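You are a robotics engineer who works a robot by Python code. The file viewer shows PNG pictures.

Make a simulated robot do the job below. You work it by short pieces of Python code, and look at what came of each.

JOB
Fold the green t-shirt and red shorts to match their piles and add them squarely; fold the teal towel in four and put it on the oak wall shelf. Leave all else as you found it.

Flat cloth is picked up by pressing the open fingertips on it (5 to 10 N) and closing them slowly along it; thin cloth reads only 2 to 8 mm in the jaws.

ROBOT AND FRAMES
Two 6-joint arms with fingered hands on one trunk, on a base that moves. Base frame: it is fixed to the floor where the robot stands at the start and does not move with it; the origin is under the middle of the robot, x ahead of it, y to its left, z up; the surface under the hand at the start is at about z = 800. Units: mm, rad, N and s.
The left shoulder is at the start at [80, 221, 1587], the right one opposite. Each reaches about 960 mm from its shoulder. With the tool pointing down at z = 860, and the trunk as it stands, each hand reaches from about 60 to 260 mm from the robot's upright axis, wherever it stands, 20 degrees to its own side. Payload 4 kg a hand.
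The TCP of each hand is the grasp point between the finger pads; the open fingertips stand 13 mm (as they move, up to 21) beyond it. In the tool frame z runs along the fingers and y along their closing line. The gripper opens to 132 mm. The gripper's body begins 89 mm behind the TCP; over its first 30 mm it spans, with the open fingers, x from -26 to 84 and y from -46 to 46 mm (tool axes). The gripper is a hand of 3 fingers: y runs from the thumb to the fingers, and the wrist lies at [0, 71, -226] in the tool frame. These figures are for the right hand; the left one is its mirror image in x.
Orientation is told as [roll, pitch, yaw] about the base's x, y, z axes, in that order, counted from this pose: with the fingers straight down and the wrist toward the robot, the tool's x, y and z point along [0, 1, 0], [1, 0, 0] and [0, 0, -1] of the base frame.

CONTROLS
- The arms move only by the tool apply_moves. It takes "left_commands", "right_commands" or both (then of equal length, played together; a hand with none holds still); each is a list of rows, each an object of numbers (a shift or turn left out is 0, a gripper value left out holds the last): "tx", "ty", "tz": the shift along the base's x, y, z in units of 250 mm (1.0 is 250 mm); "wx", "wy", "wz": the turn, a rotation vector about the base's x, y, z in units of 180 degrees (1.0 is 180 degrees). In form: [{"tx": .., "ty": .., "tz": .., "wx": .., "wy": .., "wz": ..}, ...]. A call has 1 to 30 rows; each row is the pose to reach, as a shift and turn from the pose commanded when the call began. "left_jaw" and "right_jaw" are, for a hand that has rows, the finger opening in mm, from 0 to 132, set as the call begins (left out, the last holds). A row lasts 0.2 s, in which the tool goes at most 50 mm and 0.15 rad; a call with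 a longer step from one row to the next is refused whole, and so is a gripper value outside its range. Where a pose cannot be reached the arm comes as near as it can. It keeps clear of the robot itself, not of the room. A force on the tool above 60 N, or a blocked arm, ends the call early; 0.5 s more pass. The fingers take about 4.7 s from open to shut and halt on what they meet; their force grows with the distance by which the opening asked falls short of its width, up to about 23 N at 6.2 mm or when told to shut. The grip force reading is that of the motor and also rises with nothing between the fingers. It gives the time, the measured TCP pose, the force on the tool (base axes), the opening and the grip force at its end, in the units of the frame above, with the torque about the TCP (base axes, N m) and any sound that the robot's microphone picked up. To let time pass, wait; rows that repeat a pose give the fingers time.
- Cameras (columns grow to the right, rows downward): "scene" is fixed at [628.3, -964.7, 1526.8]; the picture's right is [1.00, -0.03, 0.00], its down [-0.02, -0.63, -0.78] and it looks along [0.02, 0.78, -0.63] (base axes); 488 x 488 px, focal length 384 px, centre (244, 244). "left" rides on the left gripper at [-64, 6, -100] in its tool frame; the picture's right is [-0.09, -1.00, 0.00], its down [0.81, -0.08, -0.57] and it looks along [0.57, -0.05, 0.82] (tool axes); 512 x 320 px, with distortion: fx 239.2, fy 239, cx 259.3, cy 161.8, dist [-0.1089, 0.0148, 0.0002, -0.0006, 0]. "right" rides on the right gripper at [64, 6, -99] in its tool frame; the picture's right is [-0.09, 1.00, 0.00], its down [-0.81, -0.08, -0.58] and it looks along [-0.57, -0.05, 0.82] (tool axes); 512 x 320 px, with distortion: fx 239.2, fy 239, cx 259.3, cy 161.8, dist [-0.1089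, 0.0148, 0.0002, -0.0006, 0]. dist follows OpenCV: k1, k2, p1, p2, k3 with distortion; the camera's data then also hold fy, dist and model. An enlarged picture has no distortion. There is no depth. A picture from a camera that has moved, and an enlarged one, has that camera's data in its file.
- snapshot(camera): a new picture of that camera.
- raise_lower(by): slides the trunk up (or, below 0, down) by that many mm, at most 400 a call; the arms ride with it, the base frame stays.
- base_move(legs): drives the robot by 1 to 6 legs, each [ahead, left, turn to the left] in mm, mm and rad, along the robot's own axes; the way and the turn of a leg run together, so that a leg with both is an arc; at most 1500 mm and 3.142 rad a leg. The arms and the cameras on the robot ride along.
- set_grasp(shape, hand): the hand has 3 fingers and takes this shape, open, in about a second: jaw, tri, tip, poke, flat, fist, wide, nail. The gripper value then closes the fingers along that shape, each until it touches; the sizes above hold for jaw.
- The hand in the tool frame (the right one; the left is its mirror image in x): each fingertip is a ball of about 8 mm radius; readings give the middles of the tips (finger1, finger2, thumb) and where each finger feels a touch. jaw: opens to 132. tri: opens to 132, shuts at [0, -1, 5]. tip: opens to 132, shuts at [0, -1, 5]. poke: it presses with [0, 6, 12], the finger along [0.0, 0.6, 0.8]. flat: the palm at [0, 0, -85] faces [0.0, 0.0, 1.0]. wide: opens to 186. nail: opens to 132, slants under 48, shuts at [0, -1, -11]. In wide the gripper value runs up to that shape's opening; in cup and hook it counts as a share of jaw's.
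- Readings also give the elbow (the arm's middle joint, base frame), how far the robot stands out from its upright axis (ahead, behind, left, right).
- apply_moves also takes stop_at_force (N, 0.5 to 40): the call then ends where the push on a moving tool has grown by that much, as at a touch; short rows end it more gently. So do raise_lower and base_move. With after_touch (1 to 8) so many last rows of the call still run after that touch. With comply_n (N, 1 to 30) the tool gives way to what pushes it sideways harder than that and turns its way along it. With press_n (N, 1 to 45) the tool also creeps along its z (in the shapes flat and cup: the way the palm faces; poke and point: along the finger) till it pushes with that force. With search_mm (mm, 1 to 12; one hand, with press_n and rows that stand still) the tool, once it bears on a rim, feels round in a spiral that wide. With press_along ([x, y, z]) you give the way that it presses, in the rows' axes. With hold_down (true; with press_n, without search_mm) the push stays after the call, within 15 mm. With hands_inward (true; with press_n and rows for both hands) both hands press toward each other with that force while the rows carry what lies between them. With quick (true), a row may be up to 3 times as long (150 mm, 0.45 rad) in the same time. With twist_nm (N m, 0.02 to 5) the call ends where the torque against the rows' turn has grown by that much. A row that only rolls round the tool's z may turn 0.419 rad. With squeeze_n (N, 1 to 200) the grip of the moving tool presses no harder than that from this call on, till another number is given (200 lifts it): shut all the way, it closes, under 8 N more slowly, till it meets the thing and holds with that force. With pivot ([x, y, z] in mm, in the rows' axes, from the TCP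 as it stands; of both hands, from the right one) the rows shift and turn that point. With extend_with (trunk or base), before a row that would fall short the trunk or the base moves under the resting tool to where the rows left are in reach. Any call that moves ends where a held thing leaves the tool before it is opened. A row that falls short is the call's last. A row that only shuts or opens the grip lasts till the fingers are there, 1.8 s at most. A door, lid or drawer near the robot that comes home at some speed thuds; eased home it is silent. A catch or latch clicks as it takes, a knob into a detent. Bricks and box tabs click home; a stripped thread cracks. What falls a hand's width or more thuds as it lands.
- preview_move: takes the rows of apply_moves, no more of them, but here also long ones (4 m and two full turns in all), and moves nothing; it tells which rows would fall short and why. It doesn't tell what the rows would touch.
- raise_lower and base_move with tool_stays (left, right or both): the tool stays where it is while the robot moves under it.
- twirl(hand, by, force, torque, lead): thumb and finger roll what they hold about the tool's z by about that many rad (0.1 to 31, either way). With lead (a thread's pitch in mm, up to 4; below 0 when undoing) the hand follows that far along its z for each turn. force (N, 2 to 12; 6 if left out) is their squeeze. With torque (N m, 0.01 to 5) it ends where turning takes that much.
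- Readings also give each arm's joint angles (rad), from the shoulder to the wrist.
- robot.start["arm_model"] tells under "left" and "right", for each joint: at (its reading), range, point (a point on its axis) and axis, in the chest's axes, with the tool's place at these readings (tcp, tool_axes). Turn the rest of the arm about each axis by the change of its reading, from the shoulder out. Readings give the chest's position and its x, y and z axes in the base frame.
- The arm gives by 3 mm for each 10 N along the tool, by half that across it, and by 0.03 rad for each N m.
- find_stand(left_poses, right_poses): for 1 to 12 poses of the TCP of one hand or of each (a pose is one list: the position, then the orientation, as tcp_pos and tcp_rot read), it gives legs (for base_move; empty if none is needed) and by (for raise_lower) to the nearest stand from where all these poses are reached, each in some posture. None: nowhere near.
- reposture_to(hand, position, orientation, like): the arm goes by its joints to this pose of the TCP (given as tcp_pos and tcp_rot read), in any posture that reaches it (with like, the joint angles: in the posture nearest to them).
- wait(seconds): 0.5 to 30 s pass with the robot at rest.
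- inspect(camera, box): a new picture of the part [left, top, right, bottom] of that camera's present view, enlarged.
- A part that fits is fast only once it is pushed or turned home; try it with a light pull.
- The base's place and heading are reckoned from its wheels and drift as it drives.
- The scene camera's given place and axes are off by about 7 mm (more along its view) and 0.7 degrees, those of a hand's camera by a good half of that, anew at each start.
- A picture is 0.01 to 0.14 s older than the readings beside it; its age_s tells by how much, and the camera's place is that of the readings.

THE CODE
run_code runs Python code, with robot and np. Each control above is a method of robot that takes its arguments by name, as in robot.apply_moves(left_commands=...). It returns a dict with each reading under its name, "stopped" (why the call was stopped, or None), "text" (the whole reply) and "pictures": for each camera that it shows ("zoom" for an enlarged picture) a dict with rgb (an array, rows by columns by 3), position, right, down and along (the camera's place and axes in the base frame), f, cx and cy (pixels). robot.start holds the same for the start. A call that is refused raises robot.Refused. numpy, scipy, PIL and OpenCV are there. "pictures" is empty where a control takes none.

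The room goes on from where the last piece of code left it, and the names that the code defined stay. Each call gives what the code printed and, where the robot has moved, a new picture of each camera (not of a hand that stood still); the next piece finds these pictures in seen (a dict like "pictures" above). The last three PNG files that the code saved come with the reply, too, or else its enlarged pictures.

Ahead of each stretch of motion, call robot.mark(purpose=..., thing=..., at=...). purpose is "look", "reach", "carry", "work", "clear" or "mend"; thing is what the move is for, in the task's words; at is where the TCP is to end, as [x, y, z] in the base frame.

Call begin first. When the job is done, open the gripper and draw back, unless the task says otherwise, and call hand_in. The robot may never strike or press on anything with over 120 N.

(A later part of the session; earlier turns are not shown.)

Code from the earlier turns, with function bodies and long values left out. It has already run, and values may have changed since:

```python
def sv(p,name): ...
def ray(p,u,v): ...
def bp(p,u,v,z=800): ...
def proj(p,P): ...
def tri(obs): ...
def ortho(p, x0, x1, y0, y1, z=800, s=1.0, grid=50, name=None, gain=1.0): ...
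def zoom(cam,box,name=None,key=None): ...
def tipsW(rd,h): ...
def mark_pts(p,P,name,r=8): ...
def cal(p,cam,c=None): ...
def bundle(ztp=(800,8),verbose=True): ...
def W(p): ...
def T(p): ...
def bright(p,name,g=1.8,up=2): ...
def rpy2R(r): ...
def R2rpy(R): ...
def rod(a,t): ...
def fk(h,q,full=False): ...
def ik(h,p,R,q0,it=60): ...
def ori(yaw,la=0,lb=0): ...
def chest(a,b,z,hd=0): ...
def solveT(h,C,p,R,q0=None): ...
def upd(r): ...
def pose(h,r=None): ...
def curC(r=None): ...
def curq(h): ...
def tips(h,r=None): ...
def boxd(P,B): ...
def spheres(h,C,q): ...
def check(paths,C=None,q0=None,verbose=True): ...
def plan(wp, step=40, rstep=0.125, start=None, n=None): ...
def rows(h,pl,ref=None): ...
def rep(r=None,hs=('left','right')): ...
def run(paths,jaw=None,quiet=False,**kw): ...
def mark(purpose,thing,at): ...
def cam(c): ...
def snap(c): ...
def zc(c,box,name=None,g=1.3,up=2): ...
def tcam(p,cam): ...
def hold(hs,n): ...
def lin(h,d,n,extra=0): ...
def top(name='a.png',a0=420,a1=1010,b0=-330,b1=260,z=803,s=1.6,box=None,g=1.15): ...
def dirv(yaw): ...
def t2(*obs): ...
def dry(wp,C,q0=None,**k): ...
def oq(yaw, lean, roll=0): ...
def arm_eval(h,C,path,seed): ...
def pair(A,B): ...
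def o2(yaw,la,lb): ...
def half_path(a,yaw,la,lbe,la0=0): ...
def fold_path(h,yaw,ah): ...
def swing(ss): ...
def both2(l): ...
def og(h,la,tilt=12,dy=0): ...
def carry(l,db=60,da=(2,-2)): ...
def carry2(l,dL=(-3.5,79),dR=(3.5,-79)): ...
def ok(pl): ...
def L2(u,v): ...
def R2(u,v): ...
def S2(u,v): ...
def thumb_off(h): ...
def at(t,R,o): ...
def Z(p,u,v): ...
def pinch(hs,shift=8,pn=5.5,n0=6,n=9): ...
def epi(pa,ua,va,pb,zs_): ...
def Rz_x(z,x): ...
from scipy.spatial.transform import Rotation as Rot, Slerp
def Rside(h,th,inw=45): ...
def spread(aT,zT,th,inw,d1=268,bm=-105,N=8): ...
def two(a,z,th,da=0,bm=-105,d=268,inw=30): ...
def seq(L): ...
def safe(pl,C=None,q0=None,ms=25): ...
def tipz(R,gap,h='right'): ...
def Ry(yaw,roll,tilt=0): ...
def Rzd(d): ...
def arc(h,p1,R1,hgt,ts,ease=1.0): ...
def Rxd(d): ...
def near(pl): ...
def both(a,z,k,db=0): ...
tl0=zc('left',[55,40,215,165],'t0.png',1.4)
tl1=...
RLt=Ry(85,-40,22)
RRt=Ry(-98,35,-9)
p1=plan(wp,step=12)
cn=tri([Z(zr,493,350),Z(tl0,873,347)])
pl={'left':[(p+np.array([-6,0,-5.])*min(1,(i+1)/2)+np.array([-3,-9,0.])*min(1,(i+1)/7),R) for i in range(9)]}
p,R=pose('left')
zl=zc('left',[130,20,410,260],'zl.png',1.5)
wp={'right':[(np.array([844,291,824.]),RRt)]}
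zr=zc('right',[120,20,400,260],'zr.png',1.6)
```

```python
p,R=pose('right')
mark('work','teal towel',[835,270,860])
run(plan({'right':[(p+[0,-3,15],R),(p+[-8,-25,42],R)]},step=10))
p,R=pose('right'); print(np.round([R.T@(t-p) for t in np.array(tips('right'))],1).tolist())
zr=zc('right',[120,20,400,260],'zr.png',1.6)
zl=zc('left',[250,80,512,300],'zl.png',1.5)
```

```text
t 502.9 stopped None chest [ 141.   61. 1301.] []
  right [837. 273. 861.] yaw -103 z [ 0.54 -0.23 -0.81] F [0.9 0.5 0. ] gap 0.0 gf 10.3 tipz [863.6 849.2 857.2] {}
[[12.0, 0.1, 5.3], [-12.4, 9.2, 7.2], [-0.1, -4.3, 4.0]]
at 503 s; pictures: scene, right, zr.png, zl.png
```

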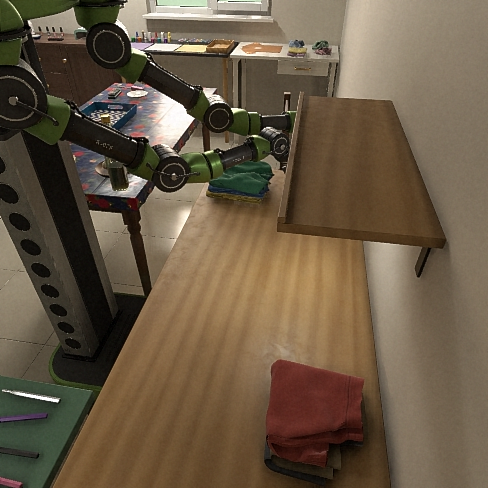

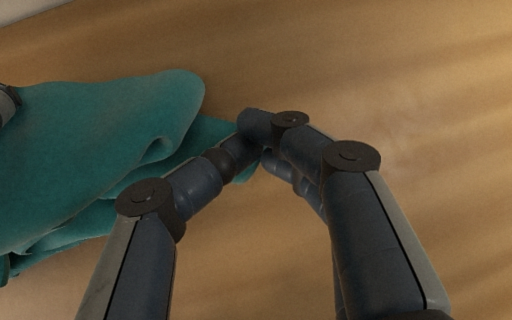

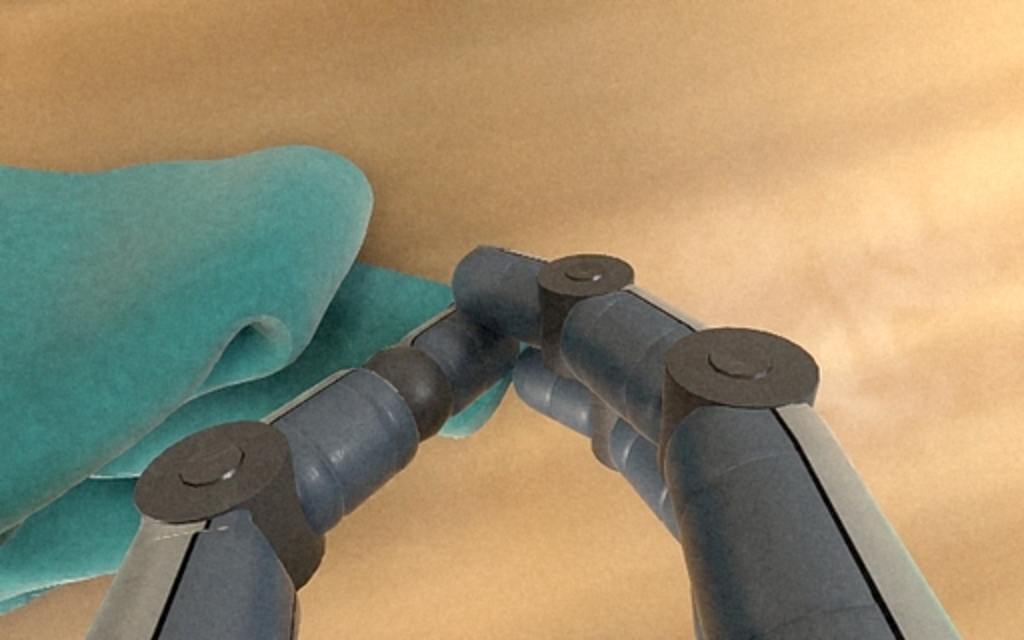

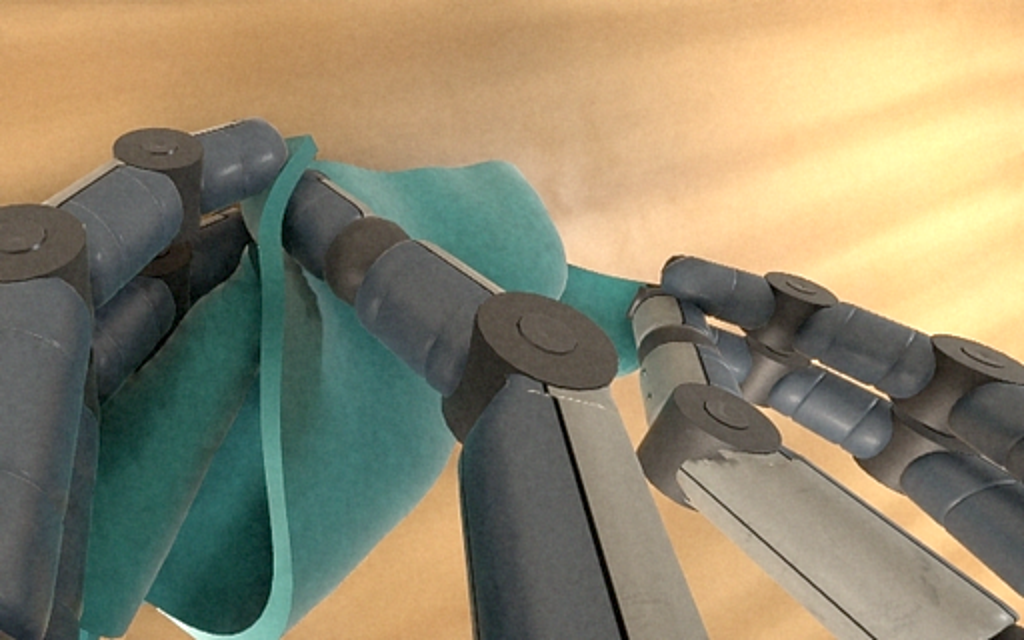

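```python
rep()
p=snap('scene'); 
from PIL import Image
Image.fromarray(p['rgb']).resize((976,976)).save('s.png')
p=snap('right'); Image.fromarray(p['rgb']).resize((1024,640)).save('r.png')
p=snap('left'); Image.fromarray(p['rgb']).resize((1024,640)).save('l.png')
```

```text
t 502.9 stopped None chest [ 141.   61. 1301.] []
  left [897.4 398.8 867.5] yaw 71 z [ 0.56 -0.42 -0.71] F [0.2 0.2 1.3] gap 0.0 gf 22.9 tipz [870.6 853.6 867.1] {}
  right [837. 273. 861.] yaw -103 z [ 0.54 -0.23 -0.81] F [0.9 0.5 0. ] gap 0.0 gf 10.3 tipz [863.6 849.2 857.2] {}
at 503 s; pictures: s.png, r.png, l.png
```

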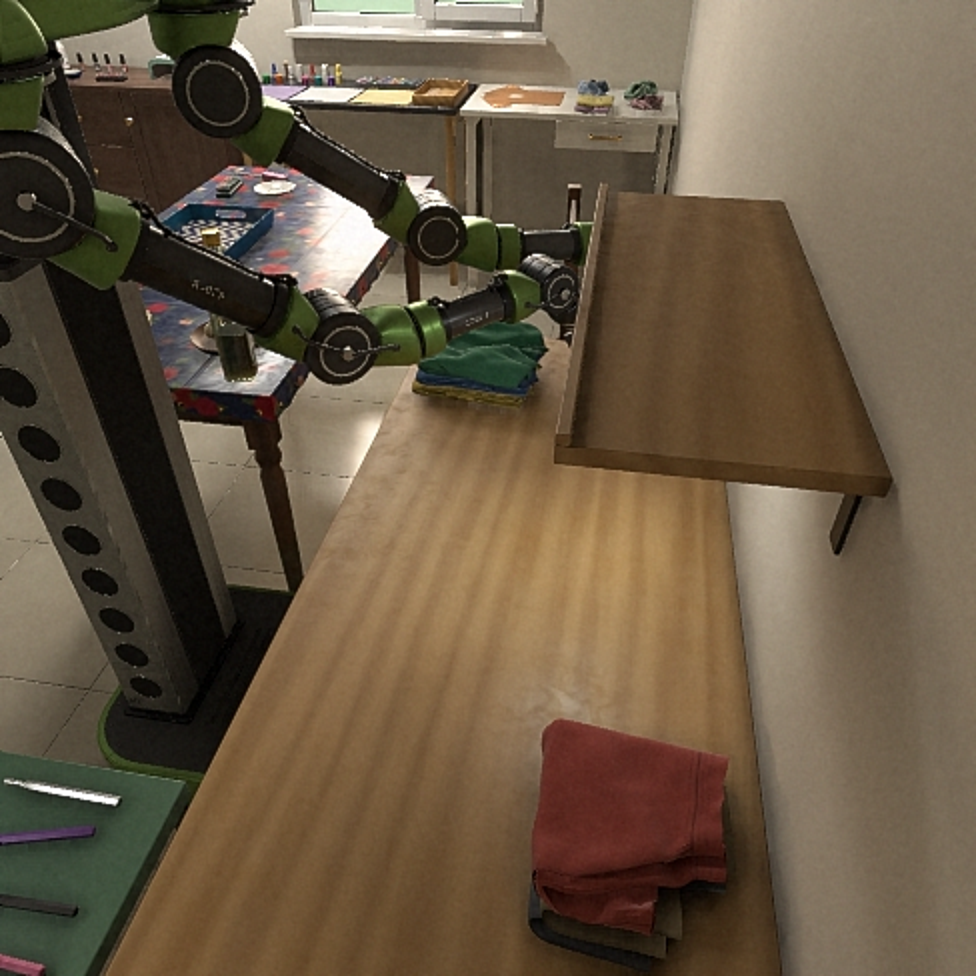

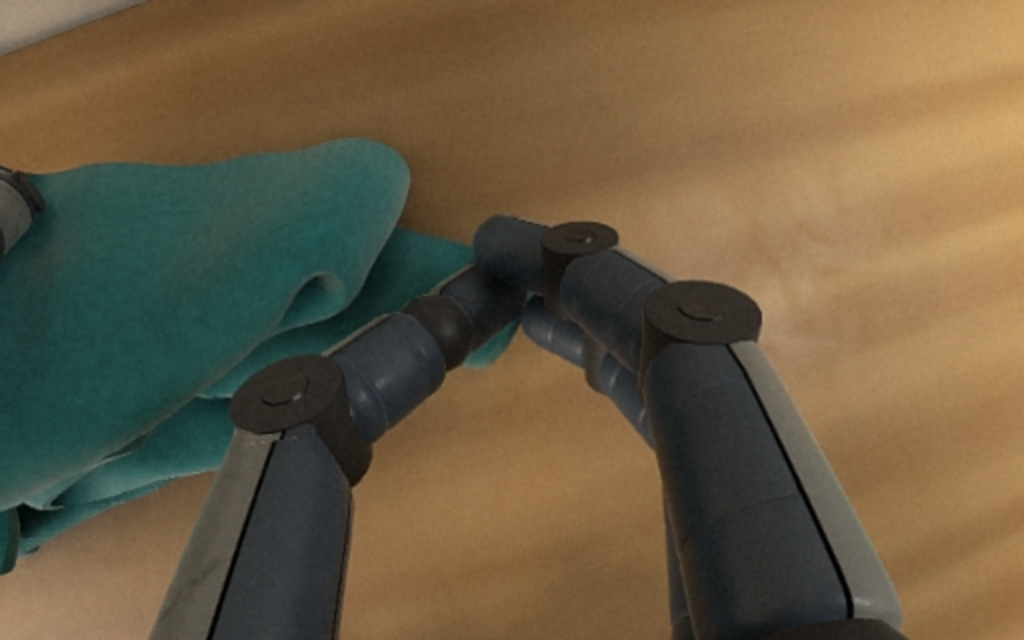

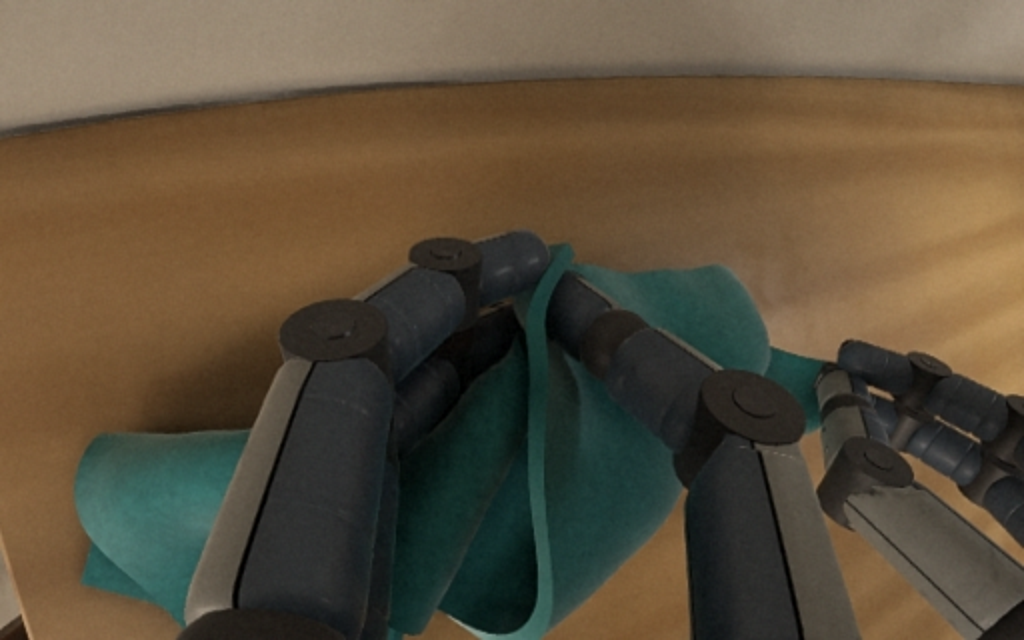

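```python
pr=zc('right',[180,90,320,200],'r.png',1.5)
pl_=zc('left',[360,130,500,240],'l.png',1.5)
for h in ('right',):
    t=np.array(tips(h)); print(np.round(t,1))
    print(np.round(proj(pr,t)*2)); print(np.round(proj(pl_,t)*2))
print(pr['rgb'].shape)
```

```text
[[849.5 270.3 863.6]
 [828.7 263.8 849.2]
 [840.  276.3 857.2]]
[[549. 204.]
 [668. 416.]
 [513. 336.]]
[[480. 289.]
 [441. 410.]
 [422. 364.]]
(320, 512, 3)
at 503 s; pictures: r.png, l.png
```

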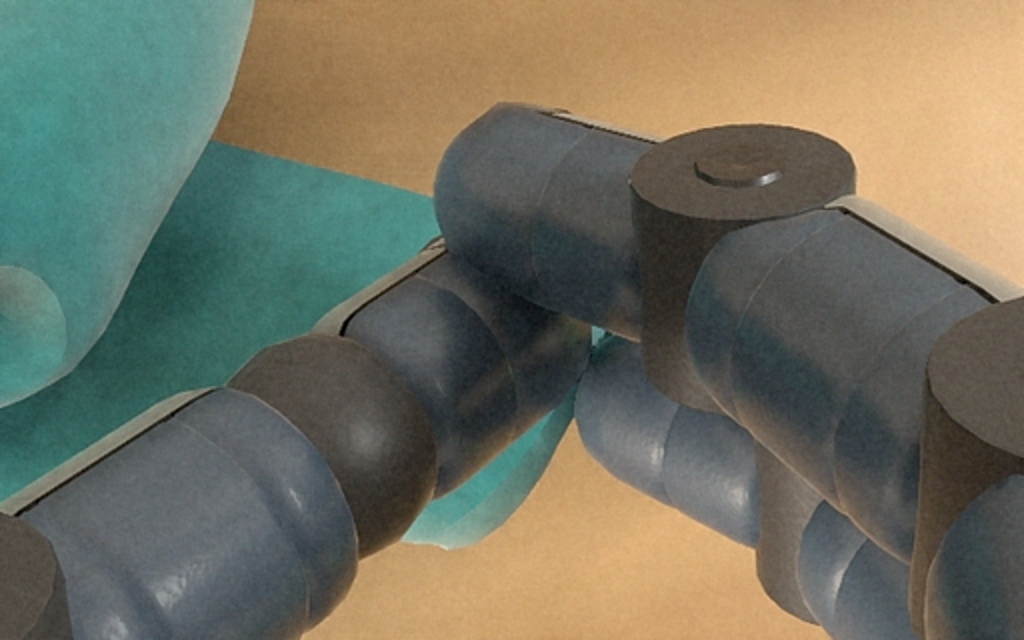

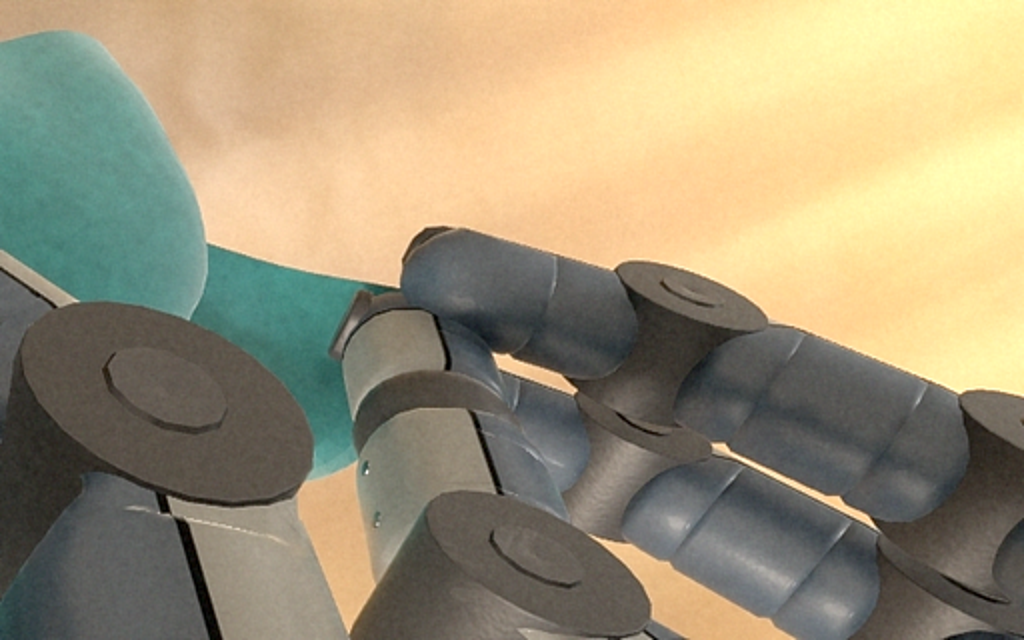

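```python
C0=curC(); print(C0)
pL,RL=pose('left'); pR,RR=pose('right')
sh=np.array([0,-150,0.])
C1=(C0[0]+sh,C0[1])
st={'left':(pL+sh,RL),'right':(pR+sh,RR)}
for th,a,z in [(45,680,960),(55,680,980),(60,690,1000)]:
    e=two(a,z,th,bm=-70,d=210,inw=30)
    mid={h:((st[h][0]+e[h][0])/2+np.array([10,0,-15]),Slerp([0,1],Rot.from_matrix([st[h][1],e[h][1]]))(0.5).as_matrix()) for h in st}
    pl=plan(seq([mid,e]),start=st)
    print(th,len(pl['left']),near(pl)); q=check(pl,C1)
    for dz in (100,200,287):
        pl2={h:[(e[h][0]+[0,0,dz],e[h][1])] for h in e}
        check(pl2,(C1[0]+[0,0,dz],C1[1]),q)
```

```text
(array([ 141.35783053,   60.63772546, 1300.9       ]), array([[ 0.9999497 , -0.00940328,  0.00348901],
       [ 0.0093965 ,  0.99995394,  0.00195483],
       [-0.00350723, -0.00192195,  0.999992  ]]))
45 17 (43, 'thk', 'thk', 0)
left bad [(6, np.float64(0.05)), (7, np.float64(0.1)), (8, np.float64(0.14)), (9, np.float64(0.19)), (10, np.float64(0.23)), (11, np.float64(0.28)), (12, np.float64(0.32)), (13, np.float64(0.36)), (14, np.float64(0.41)), (15, np.float64(0.45)), (16, np.float64(0.47))] shelf 51.0 @ 10 table 63.0 elbow 0.76 2.19 j5 1.16 j6 1.76 1.96 j7 0.66
right bad [(13, np.float64(0.06)), (14, np.float64(0.2)), (15, np.float64(0.34)), (16, np.float64(0.41))] shelf 74.0 @ 0 table 63.0 elbow 0.99 2.2 j5 0.52 j6 0.92 1.96 j7 2.16
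  between arms 63 @ 0
left bad [(0, np.float64(0.47))] shelf 47.0 @ 0 table 163.0 elbow 2.19 2.19 j5 0.54 j6 1.96 1.96 j7 0.04
right bad [(0, np.float64(0.41))] shelf 57.0 @ 0 table 163.0 elbow 2.2 2.2 j5 0.52 j6 1.96 1.96 j7 0.04
  between arms 143 @ 0
left bad [(0, np.float64(0.47))] shelf 24.0 @ 0 table 263.0 elbow 2.19 2.19 j5 0.54 j6 1.96 1.96 j7 0.04
right bad [(0, np.float64(0.41))] shelf 28.0 @ 0 table 263.0 elbow 2.2 2.2 j5 0.52 j6 1.96 1.96 j7 0.04
  between arms 143 @ 0
left bad [(0, np.float64(0.47))] shelf 86.0 @ 0 table 350.0 elbow 2.19 2.19 j5 0.54 j6 1.96 1.96 j7 0.04
right bad [(0, np.float64(0.41))] shelf 83.0 @ 0 table 350.0 elbow 2.2 2.2 j5 0.52 j6 1.96 1.96 j7 0.04
  between arms 143 @ 0
55 17 (42, 'thk', 'thk', 0)
left bad [(7, np.float64(0.04)), (8, np.float64(0.07)), (9, np.float64(0.1)), (10, np.float64(0.13)), (11, np.float64(0.16)), (12, np.float64(0.18)), (13, np.float64(0.21)), (14, np.float64(0.23)), (15, np.float64(0.25)), (16, np.float64(0.26))] shelf 60.0 @ 9 table 57.0 elbow 0.77 2.27 j5 1.16 j6 1.75 1.96 j7 0.66
right bad [(14, np.float64(0.03)), (15, np.float64(0.15)), (16, np.float64(0.2))] shelf 74.0 @ 0 table 57.0 elbow 0.99 2.27 j5 0.45 j6 0.92 1.96 j7 2.16
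  between arms 62 @ 0
left bad [(0, np.float64(0.26))] shelf 69.0 @ 0 table 157.0 elbow 2.27 2.27 j5 0.48 j6 1.96 1.96 j7 0.13
right bad [(0, np.float64(0.2))] shelf 78.0 @ 0 table 157.0 elbow 2.27 2.27 j5 0.45 j6 1.96 1.96 j7 0.05
  between arms 142 @ 0
left bad [(0, np.float64(0.26))] shelf 47.0 @ 0 table 257.0 elbow 2.27 2.27 j5 0.48 j6 1.96 1.96 j7 0.13
right bad [(0, np.float64(0.2))] shelf 53.0 @ 0 table 257.0 elbow 2.27 2.27 j5 0.45 j6 1.96 1.96 j7 0.05
  between arms 142 @ 0
left bad [(0, np.float64(0.26))] shelf 94.0 @ 0 table 344.0 elbow 2.27 2.27 j5 0.48 j6 1.96 1.96 j7 0.13
right bad [(0, np.float64(0.2))] shelf 93.0 @ 0 table 344.0 elbow 2.27 2.27 j5 0.45 j6 1.96 1.96 j7 0.05
  between arms 142 @ 0
60 18 (42, 'thk', 'thk', 0)
left bad [(8, np.float64(0.02)), (9, np.float64(0.04)), (10, np.float64(0.07)), (11, np.float64(0.09)), (12, np.float64(0.11)), (13, np.float64(0.13)), (14, np.float64(0.14)), (15, np.float64(0.16)), (16, np.float64(0.17)), (17, np.float64(0.18))] shelf 57.0 @ 9 table 57.0 elbow 0.77 2.29 j5 1.16 j6 1.75 1.96 j7 0.66
right bad [(16, np.float64(0.08)), (17, np.float64(0.13))] shelf 73.0 @ 0 table 57.0 elbow 0.98 2.29 j5 0.43 j6 0.91 1.96 j7 2.17
  between arms 61 @ 0
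left bad [(0, np.float64(0.18))] shelf 62.0 @ 0 table 157.0 elbow 2.29 2.29 j5 0.47 j6 1.96 1.96 j7 0.15
right bad [(0, np.float64(0.13))] shelf 70.0 @ 0 table 158.0 elbow 2.29 2.29 j5 0.43 j6 1.96 1.96 j7 0.08
  between arms 143 @ 0
left bad [(0, np.float64(0.18))] shelf 49.0 @ 0 table 257.0 elbow 2.29 2.29 j5 0.47 j6 1.96 1.96 j7 0.15
right bad [(0, np.float64(0.13))] shelf 53.0 @ 0 table 258.0 elbow 2.29 2.29 j5 0.43 j6 1.96 1.96 j7 0.08
  between arms 143 @ 0
left bad [(0, np.float64(0.18))] shelf 103.0 @ 0 table 344.0 elbow 2.29 2.29 j5 0.47 j6 1.96 1.96 j7 0.15
right bad [(0, np.float64(0.13))] shelf 101.0 @ 0 table 345.0 elbow 2.29 2.29 j5 0.43 j6 1.96 1.96 j7 0.08
  between arms 143 @ 0
at 503 s; pictures: none, as the robot has not moved
```

```python
for th,a,z,thm in [(74,690,960,0.6),(78,690,980,0.65),(80,680,1000,0.7)]:
    e=two(a,z,th,bm=-70,d=210,inw=30)
    mid={h:((st[h][0]+e[h][0])/2+np.array([20,0,-20]),Slerp([0,1],Rot.from_matrix([st[h][1],e[h][1]]))(thm).as_matrix()) for h in st}
    pl=plan(seq([mid,e]),start=st)
    print(th,len(pl['left']),near(pl)); q=check(pl,C1)
    for dz in (200,):
        pl2={h:[(e[h][0]+[0,0,dz],e[h][1])] for h in e}
        check(pl2,(C1[0]+[0,0,dz],C1[1]),q)
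```

```text
74 18 (41, 'thk', 'thk', 0)
left bad [] shelf 95.0 @ 8 table 48.0 elbow 0.73 2.26 j5 1.16 j6 1.65 1.8 j7 0.64
right bad [] shelf 75.0 @ 0 table 50.0 elbow 0.93 2.27 j5 0.36 j6 0.89 1.61 j7 2.18
  between arms 59 @ 0
left bad [] shelf 69.0 @ 0 table 248.0 elbow 2.26 2.26 j5 0.41 j6 1.65 1.65 j7 0.37
right bad [] shelf 69.0 @ 0 table 250.0 elbow 2.27 2.27 j5 0.36 j6 1.61 1.61 j7 0.28
  between arms 145 @ 0
78 18 (40, 'camtop', 'camtop', 9)
left bad [] shelf 96.0 @ 9 table 48.0 elbow 0.72 2.29 j5 1.16 j6 1.61 1.78 j7 0.63
right bad [] shelf 76.0 @ 0 table 50.0 elbow 0.92 2.3 j5 0.36 j6 0.88 1.57 j7 2.19
  between arms 58 @ 0
left bad [] shelf 68.0 @ 0 table 248.0 elbow 2.29 2.29 j5 0.42 j6 1.61 1.61 j7 0.38
right bad [] shelf 68.0 @ 0 table 250.0 elbow 2.3 2.3 j5 0.36 j6 1.57 1.57 j7 0.29
  between arms 145 @ 0
80 19 (36, 'camtop', 'camtop', 10)
left bad [] shelf 98.0 @ 9 table 48.0 elbow 0.71 2.36 j5 1.16 j6 1.62 1.77 j7 0.62
right bad [] shelf 76.0 @ 0 table 50.0 elbow 0.9 2.36 j5 0.35 j6 0.87 1.58 j7 2.2
  between arms 55 @ 8
left bad [] shelf 78.0 @ 0 table 248.0 elbow 2.36 2.36 j5 0.42 j6 1.62 1.62 j7 0.38
right bad [] shelf 78.0 @ 0 table 250.0 elbow 2.36 2.36 j5 0.35 j6 1.58 1.58 j7 0.29
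  between arms 145 @ 0
at 503 s; pictures: none, as the robot has not moved
```

```python
mark('carry','teal towel',[690,-70,960])
r=upd(robot.base_move(legs=[[-2,-150,0]])); rep(r)
for h in ('left','right'):
    p,R=pose(h); print(h,'tips tool',np.round([R.T@(t-p) for t in np.array(tips(h))],1).tolist())
```

```text
t 505.2 stopped None chest [ 141.  -90. 1301.] []
  left [896.3 249.5 867.5] yaw 71 z [ 0.56 -0.42 -0.71] F [-0.   0.1  0.9] gap 0.0 gf 23.1 tipz [870.6 853.6 867. ] {}
  right [836.  123.7 861.1] yaw -103 z [ 0.54 -0.23 -0.81] F [ 0.2  0.2 -0.4] gap 0.0 gf 10.3 tipz [863.7 849.3 857.3] {}
left tips tool [[-11.9, 3.9, 4.8], [12.9, 5.4, 5.7], [-0.1, -8.1, 4.0]]
right tips tool [[12.0, 0.1, 5.3], [-12.4, 9.2, 7.2], [-0.1, -4.3, 4.0]]
at 505 s; pictures: scene, right, left
```

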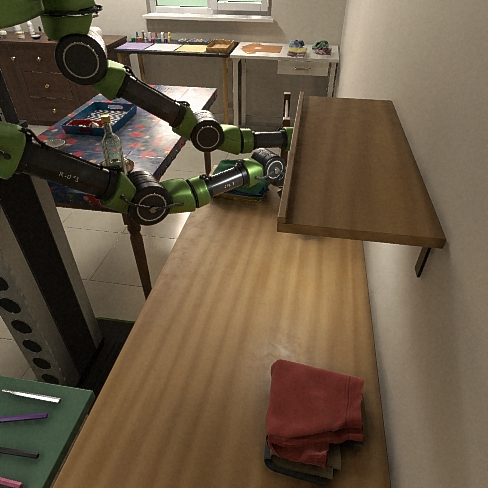

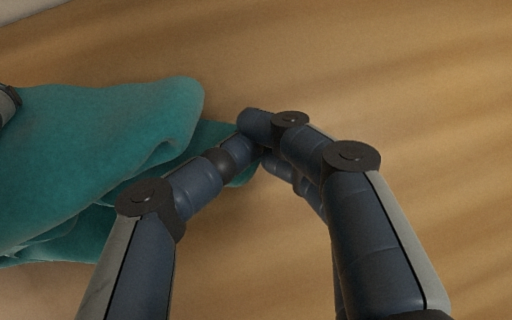

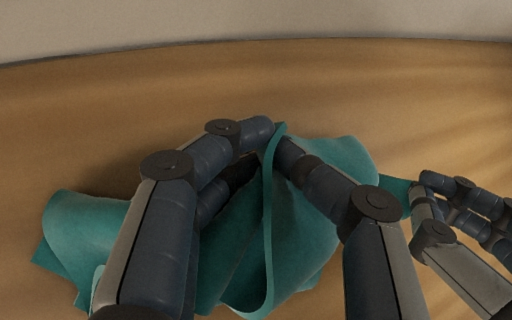

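```python
st={h:pose(h) for h in ('left','right')}
e=two(690,975,76,bm=-90,d=215,inw=30)
mid={h:((st[h][0]+e[h][0])/2+np.array([45,-25,-12]),Slerp([0,1],Rot.from_matrix([st[h][1],e[h][1]]))(0.55).as_matrix()) for h in st}
pl=plan(seq([mid,e]),step=30)
print(near(pl))
if safe(pl):
    run(pl)
    for h in ('left','right'):
        p,R=pose(h); print(h,'tips tool',np.round([R.T@(t-p) for t in np.array(tips(h))],1).tolist())
```

```text
(42, 'thk', 'thk', 0)
left bad [] shelf 68.0 @ 8 table 48.0 elbow 0.75 2.28 j5 1.16 j6 1.63 1.76 j7 0.65
right bad [] shelf 75.0 @ 0 table 50.0 elbow 0.96 2.29 j5 0.4 j6 0.9 1.62 j7 2.17
  between arms 59 @ 0
SAFE 18
t 510.1 stopped None chest [ 138.  -93. 1301.] []
  left [690.2  17.4 975.1] yaw 0 z [ 0.84 -0.5  -0.21] F [ 0.9 -0.5  0.6] gap 0.0 gf 23.2 tipz [979.3 977.5 967.3] {}
  right [ 690.3 -198.2  975.2] yaw 0 z [ 0.84  0.5  -0.21] F [ 2.3 -0.7  0.2] gap 0.0 gf 10.5 tipz [975.6 981.4 969.2] {}
left tips tool [[-11.9, 3.9, 4.8], [11.9, 5.2, 6.0], [1.0, -7.1, 4.0]]
right tips tool [[12.0, 0.1, 5.3], [-12.3, 9.0, 5.0], [0.2, -5.2, 4.6]]
at 510 s; pictures: scene, right, left
```

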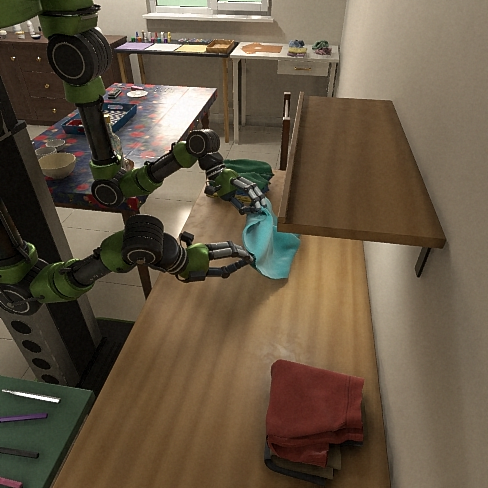

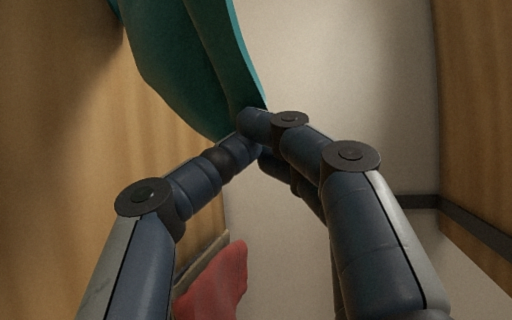

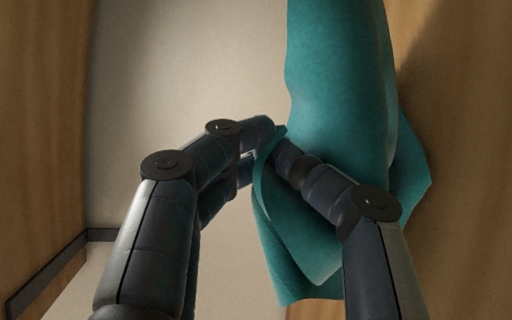

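```python
p=zc('scene',[200,160,330,290],'a.png',1.2)
for h in ('left','right'): print(proj(p,np.array([pose(h)[0]]))*2)
```

```text
[[434.96264965 346.40079018]]
[[334.98924034 744.38202569]]
at 510 s; pictures: a.png
```

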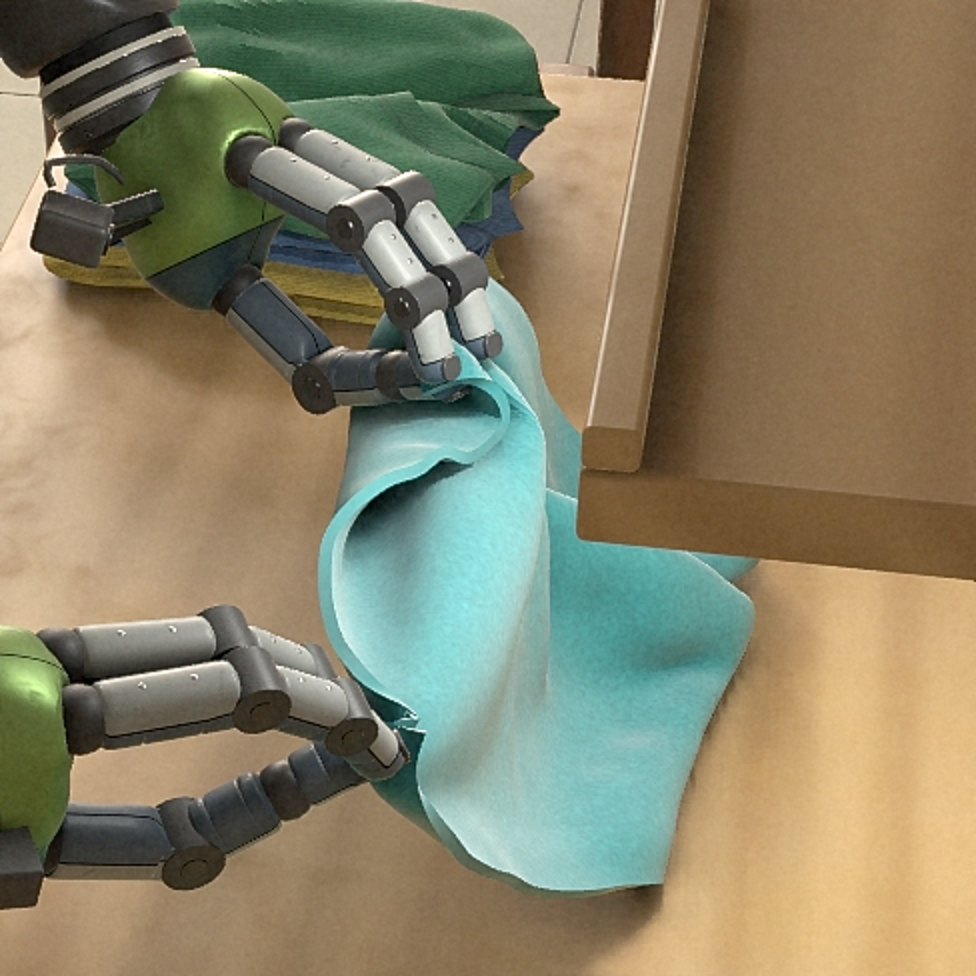

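```python
mark('carry','teal towel',[690,-90,1260])
r=upd(robot.raise_lower(by=285)); rep(r)
for h in ('left','right'):
    p,R=pose(h); print(h,'tips tool',np.round([R.T@(t-p) for t in np.array(tips(h))],1).tolist())
p=zc('scene',[170,90,370,290],'a.png',1.2)
```

```text
t 514.1 stopped None chest [ 138.  -93. 1586.] []
  left [ 690.1   17.1 1258.7] yaw 0 z [ 0.84 -0.5  -0.21] F [ 0.5 -0.2  1. ] gap 0.0 gf 23.3 tipz [1262.9 1261.1 1250.9] {}
  right [ 690.5 -198.1 1258.4] yaw 0 z [ 0.84  0.5  -0.21] F [ 2.6 -1.   0.3] gap 0.0 gf 10.6 tipz [1258.8 1264.6 1252.4] {}
left tips tool [[-11.9, 3.9, 4.8], [11.9, 5.2, 6.0], [1.0, -7.1, 4.0]]
right tips tool [[12.0, 0.1, 5.3], [-12.3, 9.0, 5.0], [0.2, -5.2, 4.6]]
at 514 s; pictures: scene, right, left, a.png
```

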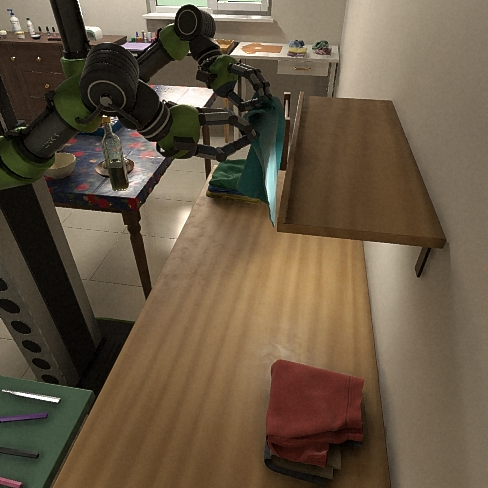

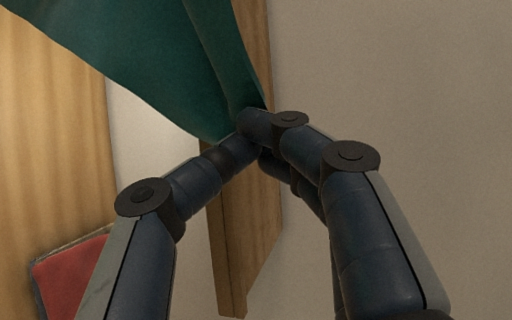

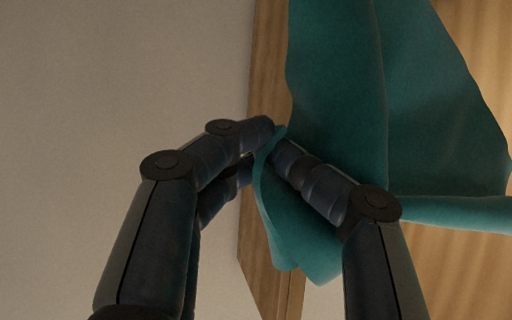

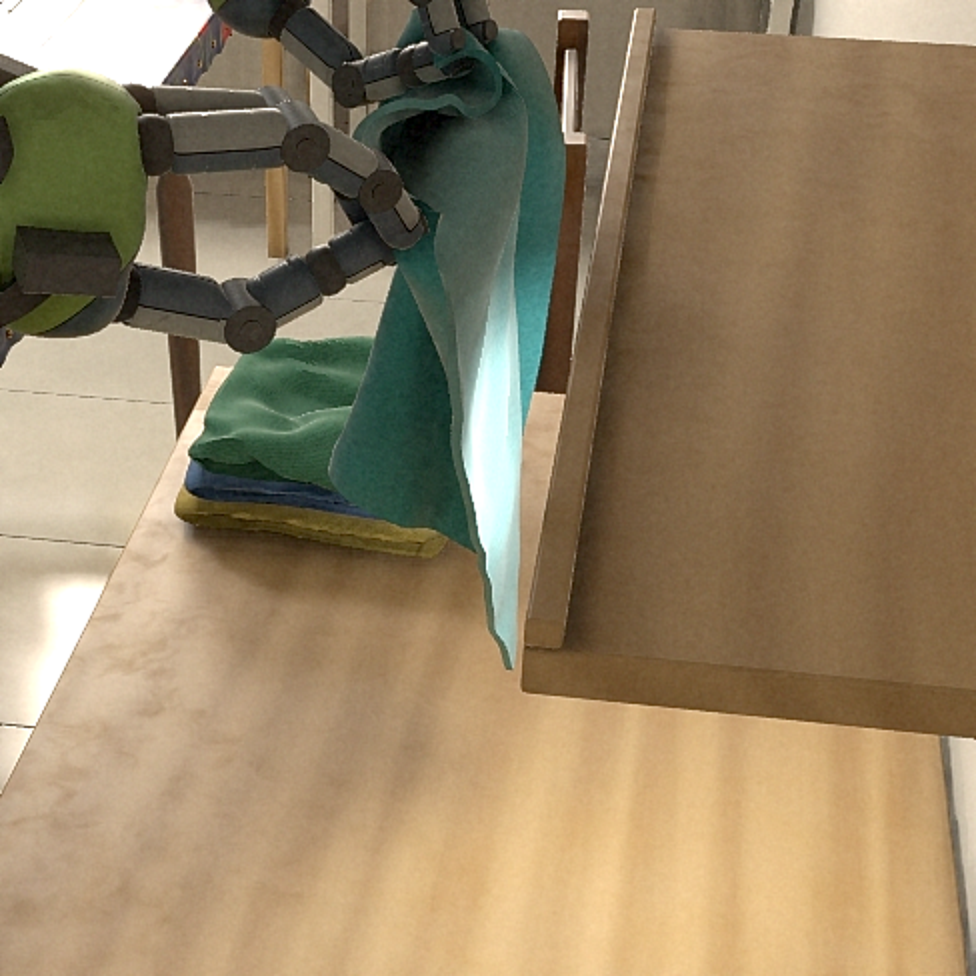

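```python
ps=zc('scene',[225,75,305,175],'a.png',1.6)
for c in ('left','right'):
    p=snap(c); bright(p,c[0]+'.png',1.6,2)
print(ps['rgb'].shape)
for h in ('left','right'): print(proj(ps,np.array([pose(h)[0]]))*2)
pz=zc('scene',[170,90,370,290])
o,d=pz['position'],None
for z in (850,900,950,1000): print(z,bp(pz,255,334,z).round(0), bp(pz,165,240,z).round(0))
```

```text
(488, 488, 3)
[[443.02468792 203.83587332]]
[[286.12221547 591.75619081]]
850 [731. 104. 850.] [582. 309. 850.]
900 [735.  35. 900.] [597. 225. 900.]
950 [740. -33. 950.] [613. 141. 950.]
1000 [ 745. -102. 1000.] [ 629.   57. 1000.]
at 517 s; pictures: a.png, l.png, r.png
```

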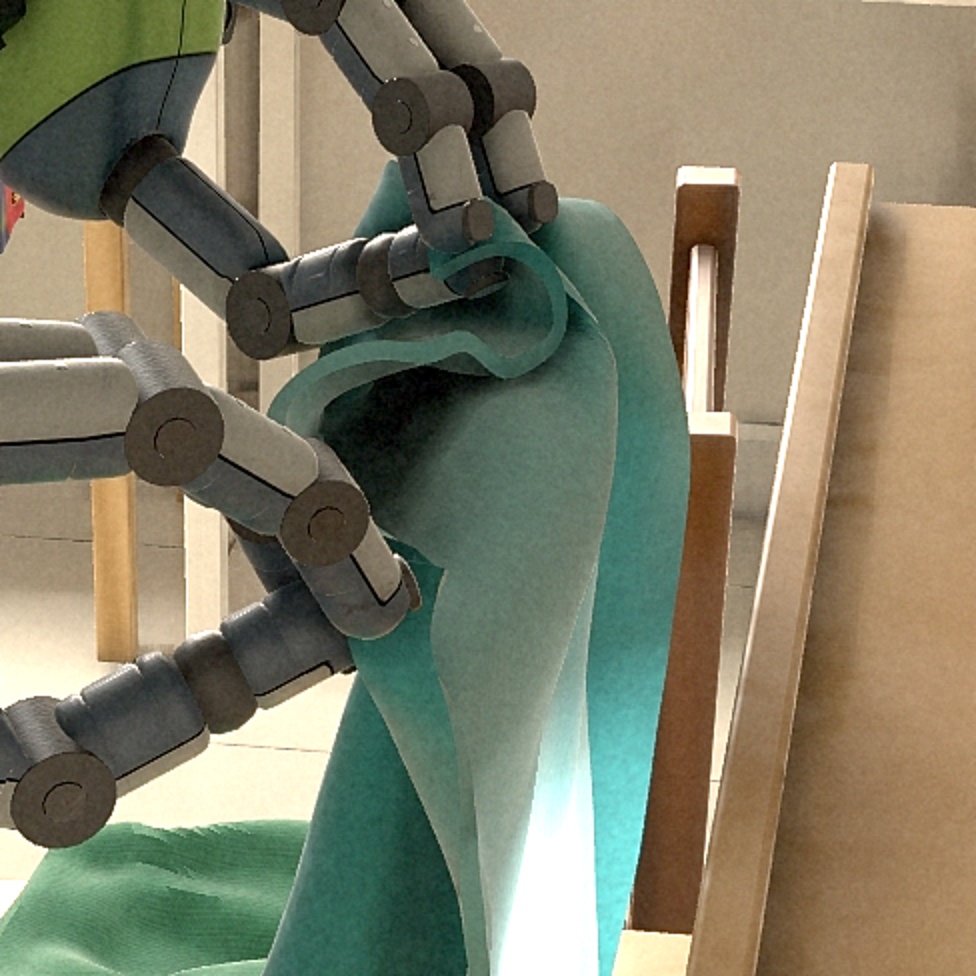

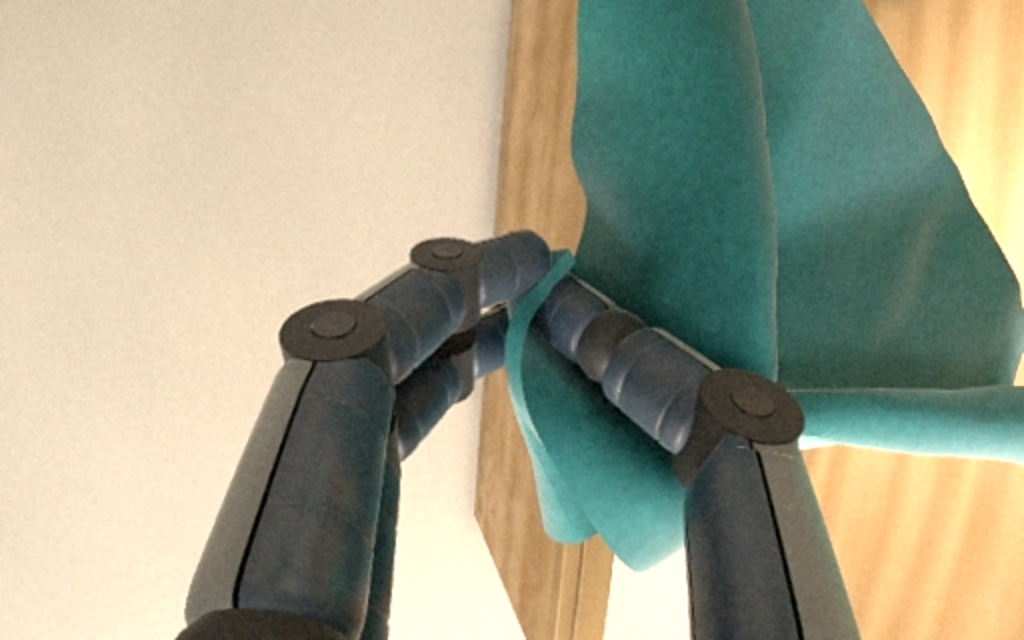

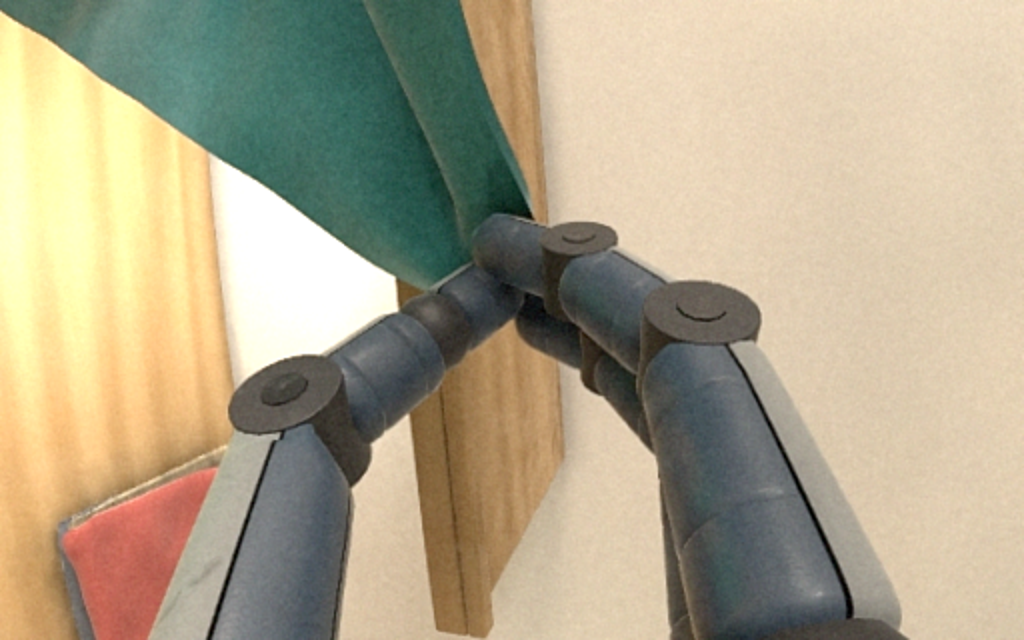

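```python
def tw(a,z,th,d,bm=-110,il=55,ir=35,da=0):
    hb=np.sqrt(d*d-da*da)/2
    return {'left':(np.array([a-da/2,bm+hb,z],float),Rside('left',th,il)),'right':(np.array([a+da/2,bm-hb,z],float),Rside('right',th,ir))}
def tt(hs=('left','right')):
    for h in hs:
        p,R=pose(h); print(h,'tips tool',np.round([R.T@(t-p) for t in np.array(tips(h))],1).tolist())
pl=plan(seq([tw(600,1235,74,305,bm=-105)]),step=16)
print(near(pl))
if safe(pl):
    mark('work','teal towel',[600,-105,1235])
    run(pl); tt()
    ps=zc('scene',[160,80,320,240],'a.png',1.4)
```

```text
(137, 'camtop', 'camtop', 0)
left bad [] shelf 86.0 @ 0 table 334.0 elbow 2.22 2.28 j5 0.79 j6 1.63 1.91 j7 0.86
right bad [] shelf 86.0 @ 0 table 335.0 elbow 2.3 2.4 j5 0.6 j6 1.63 1.73 j7 0.66
  between arms 162 @ 0
SAFE 9
t 519.1 stopped None chest [ 138.  -93. 1586.] []
  left [ 600.3   48.1 1236.2] yaw 0 z [ 0.55 -0.82 -0.16] F [ 1.1 -1.1  1.6] gap 0.0 gf 22.8 tipz [1241.9 1237.5 1228.5] {}
  right [ 600.1 -256.9 1237. ] yaw 0 z [ 0.79  0.58 -0.22] F [ 2.6 -1.4  0.4] gap 0.0 gf 3.0 tipz [1240.4 1238.4 1232.6] {}
left tips tool [[-11.9, 3.9, 4.8], [11.9, 5.2, 6.0], [1.0, -7.1, 4.0]]
right tips tool [[12.7, 2.5, 4.5], [-11.3, 4.4, 4.9], [0.6, -3.7, 4.3]]
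at 519 s; pictures: scene, right, left, a.png
```

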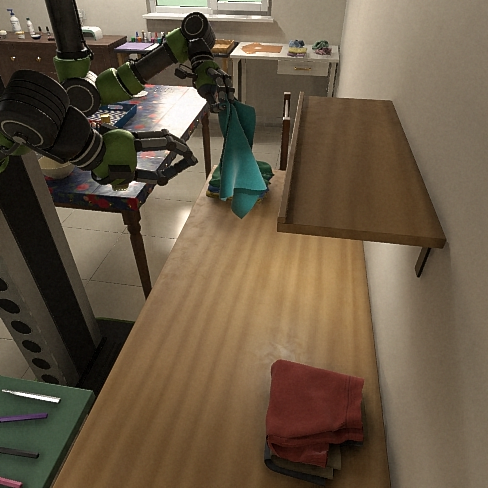

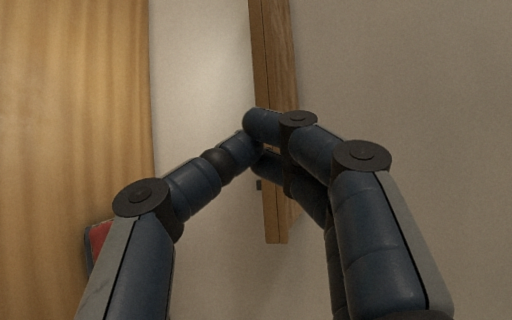

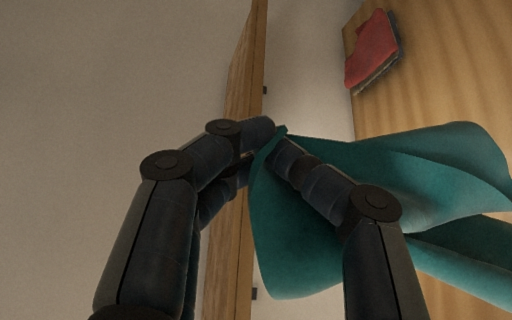

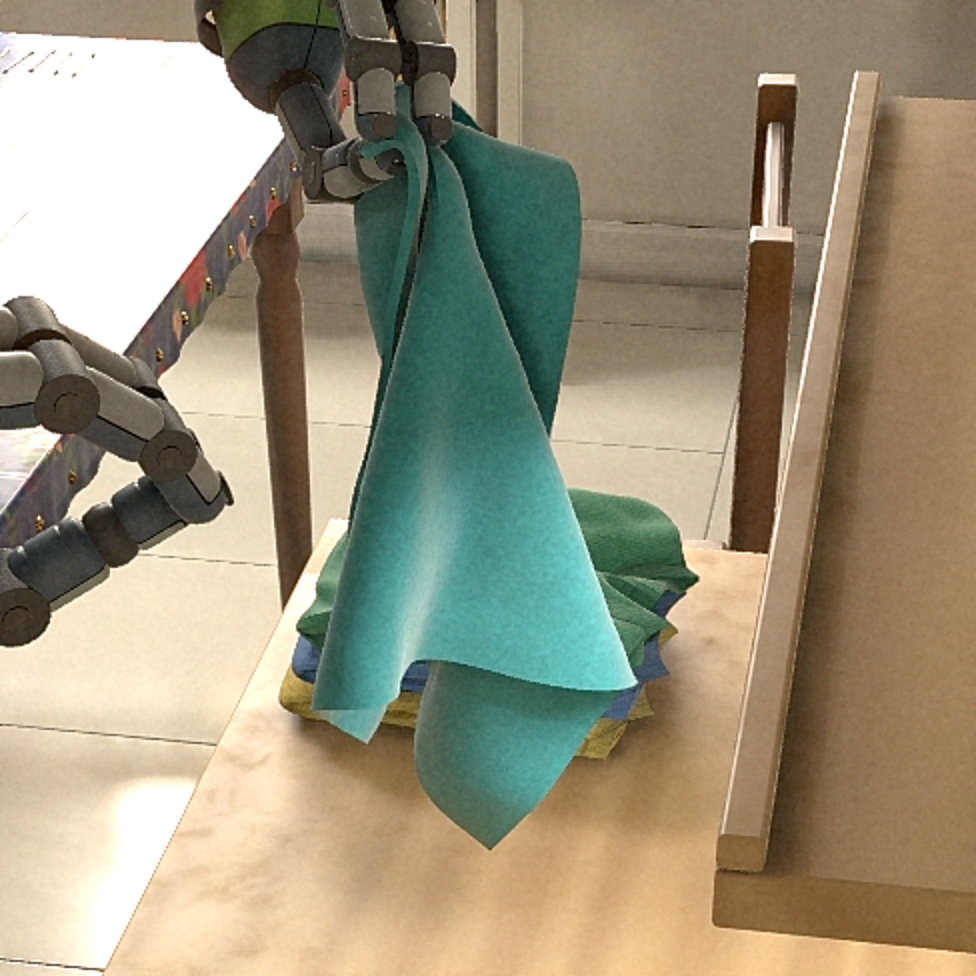

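```python
def atb(p,u,v,b):
    a0=bp(p,u/2,v/2,900);a1=bp(p,u/2,v/2,1000);t=(b-a0[1])/(a1[1]-a0[1]);return a0+(a1-a0)*t
for nm,(u,v) in {'low':(490,848),'B':(368,742),'B2':(315,710),'fold':(635,685),'top':(365,150)}.items():
    print(nm,[atb(ps,u,v,b).round(0) for b in (-40,0,40,80)])
pz=zc('scene',[205,150,285,230],'a.png',1.3)
pl_=zc('left',[330,100,512,320],'l.png',1.5)
p=snap('right'); bright(p,'r.png',1.4,2)
print(pl_['rgb'].shape)
```

```text
low [array([653., -40., 969.]), array([646.,   0., 941.]), array([639.,  40., 913.]), array([631.,  80., 884.])]
B [array([ 603.,  -40., 1016.]), array([594.,   0., 990.]), array([584.,  40., 964.]), array([574.,  80., 938.])]
B2 [array([ 582.,  -40., 1029.]), array([ 571.,    0., 1004.]), array([560.,  40., 979.]), array([549.,  80., 953.])]
fold [array([ 711.,  -40., 1053.]), array([ 707.,    0., 1029.]), array([ 703.,   40., 1005.]), array([699.,  80., 981.])]
top [array([ 613.,  -40., 1255.]), array([ 603.,    0., 1241.]), array([ 594.,   40., 1227.]), array([ 585.,   80., 1214.])]
(320, 512, 3)
at 524 s; pictures: a.png, l.png, r.png
```

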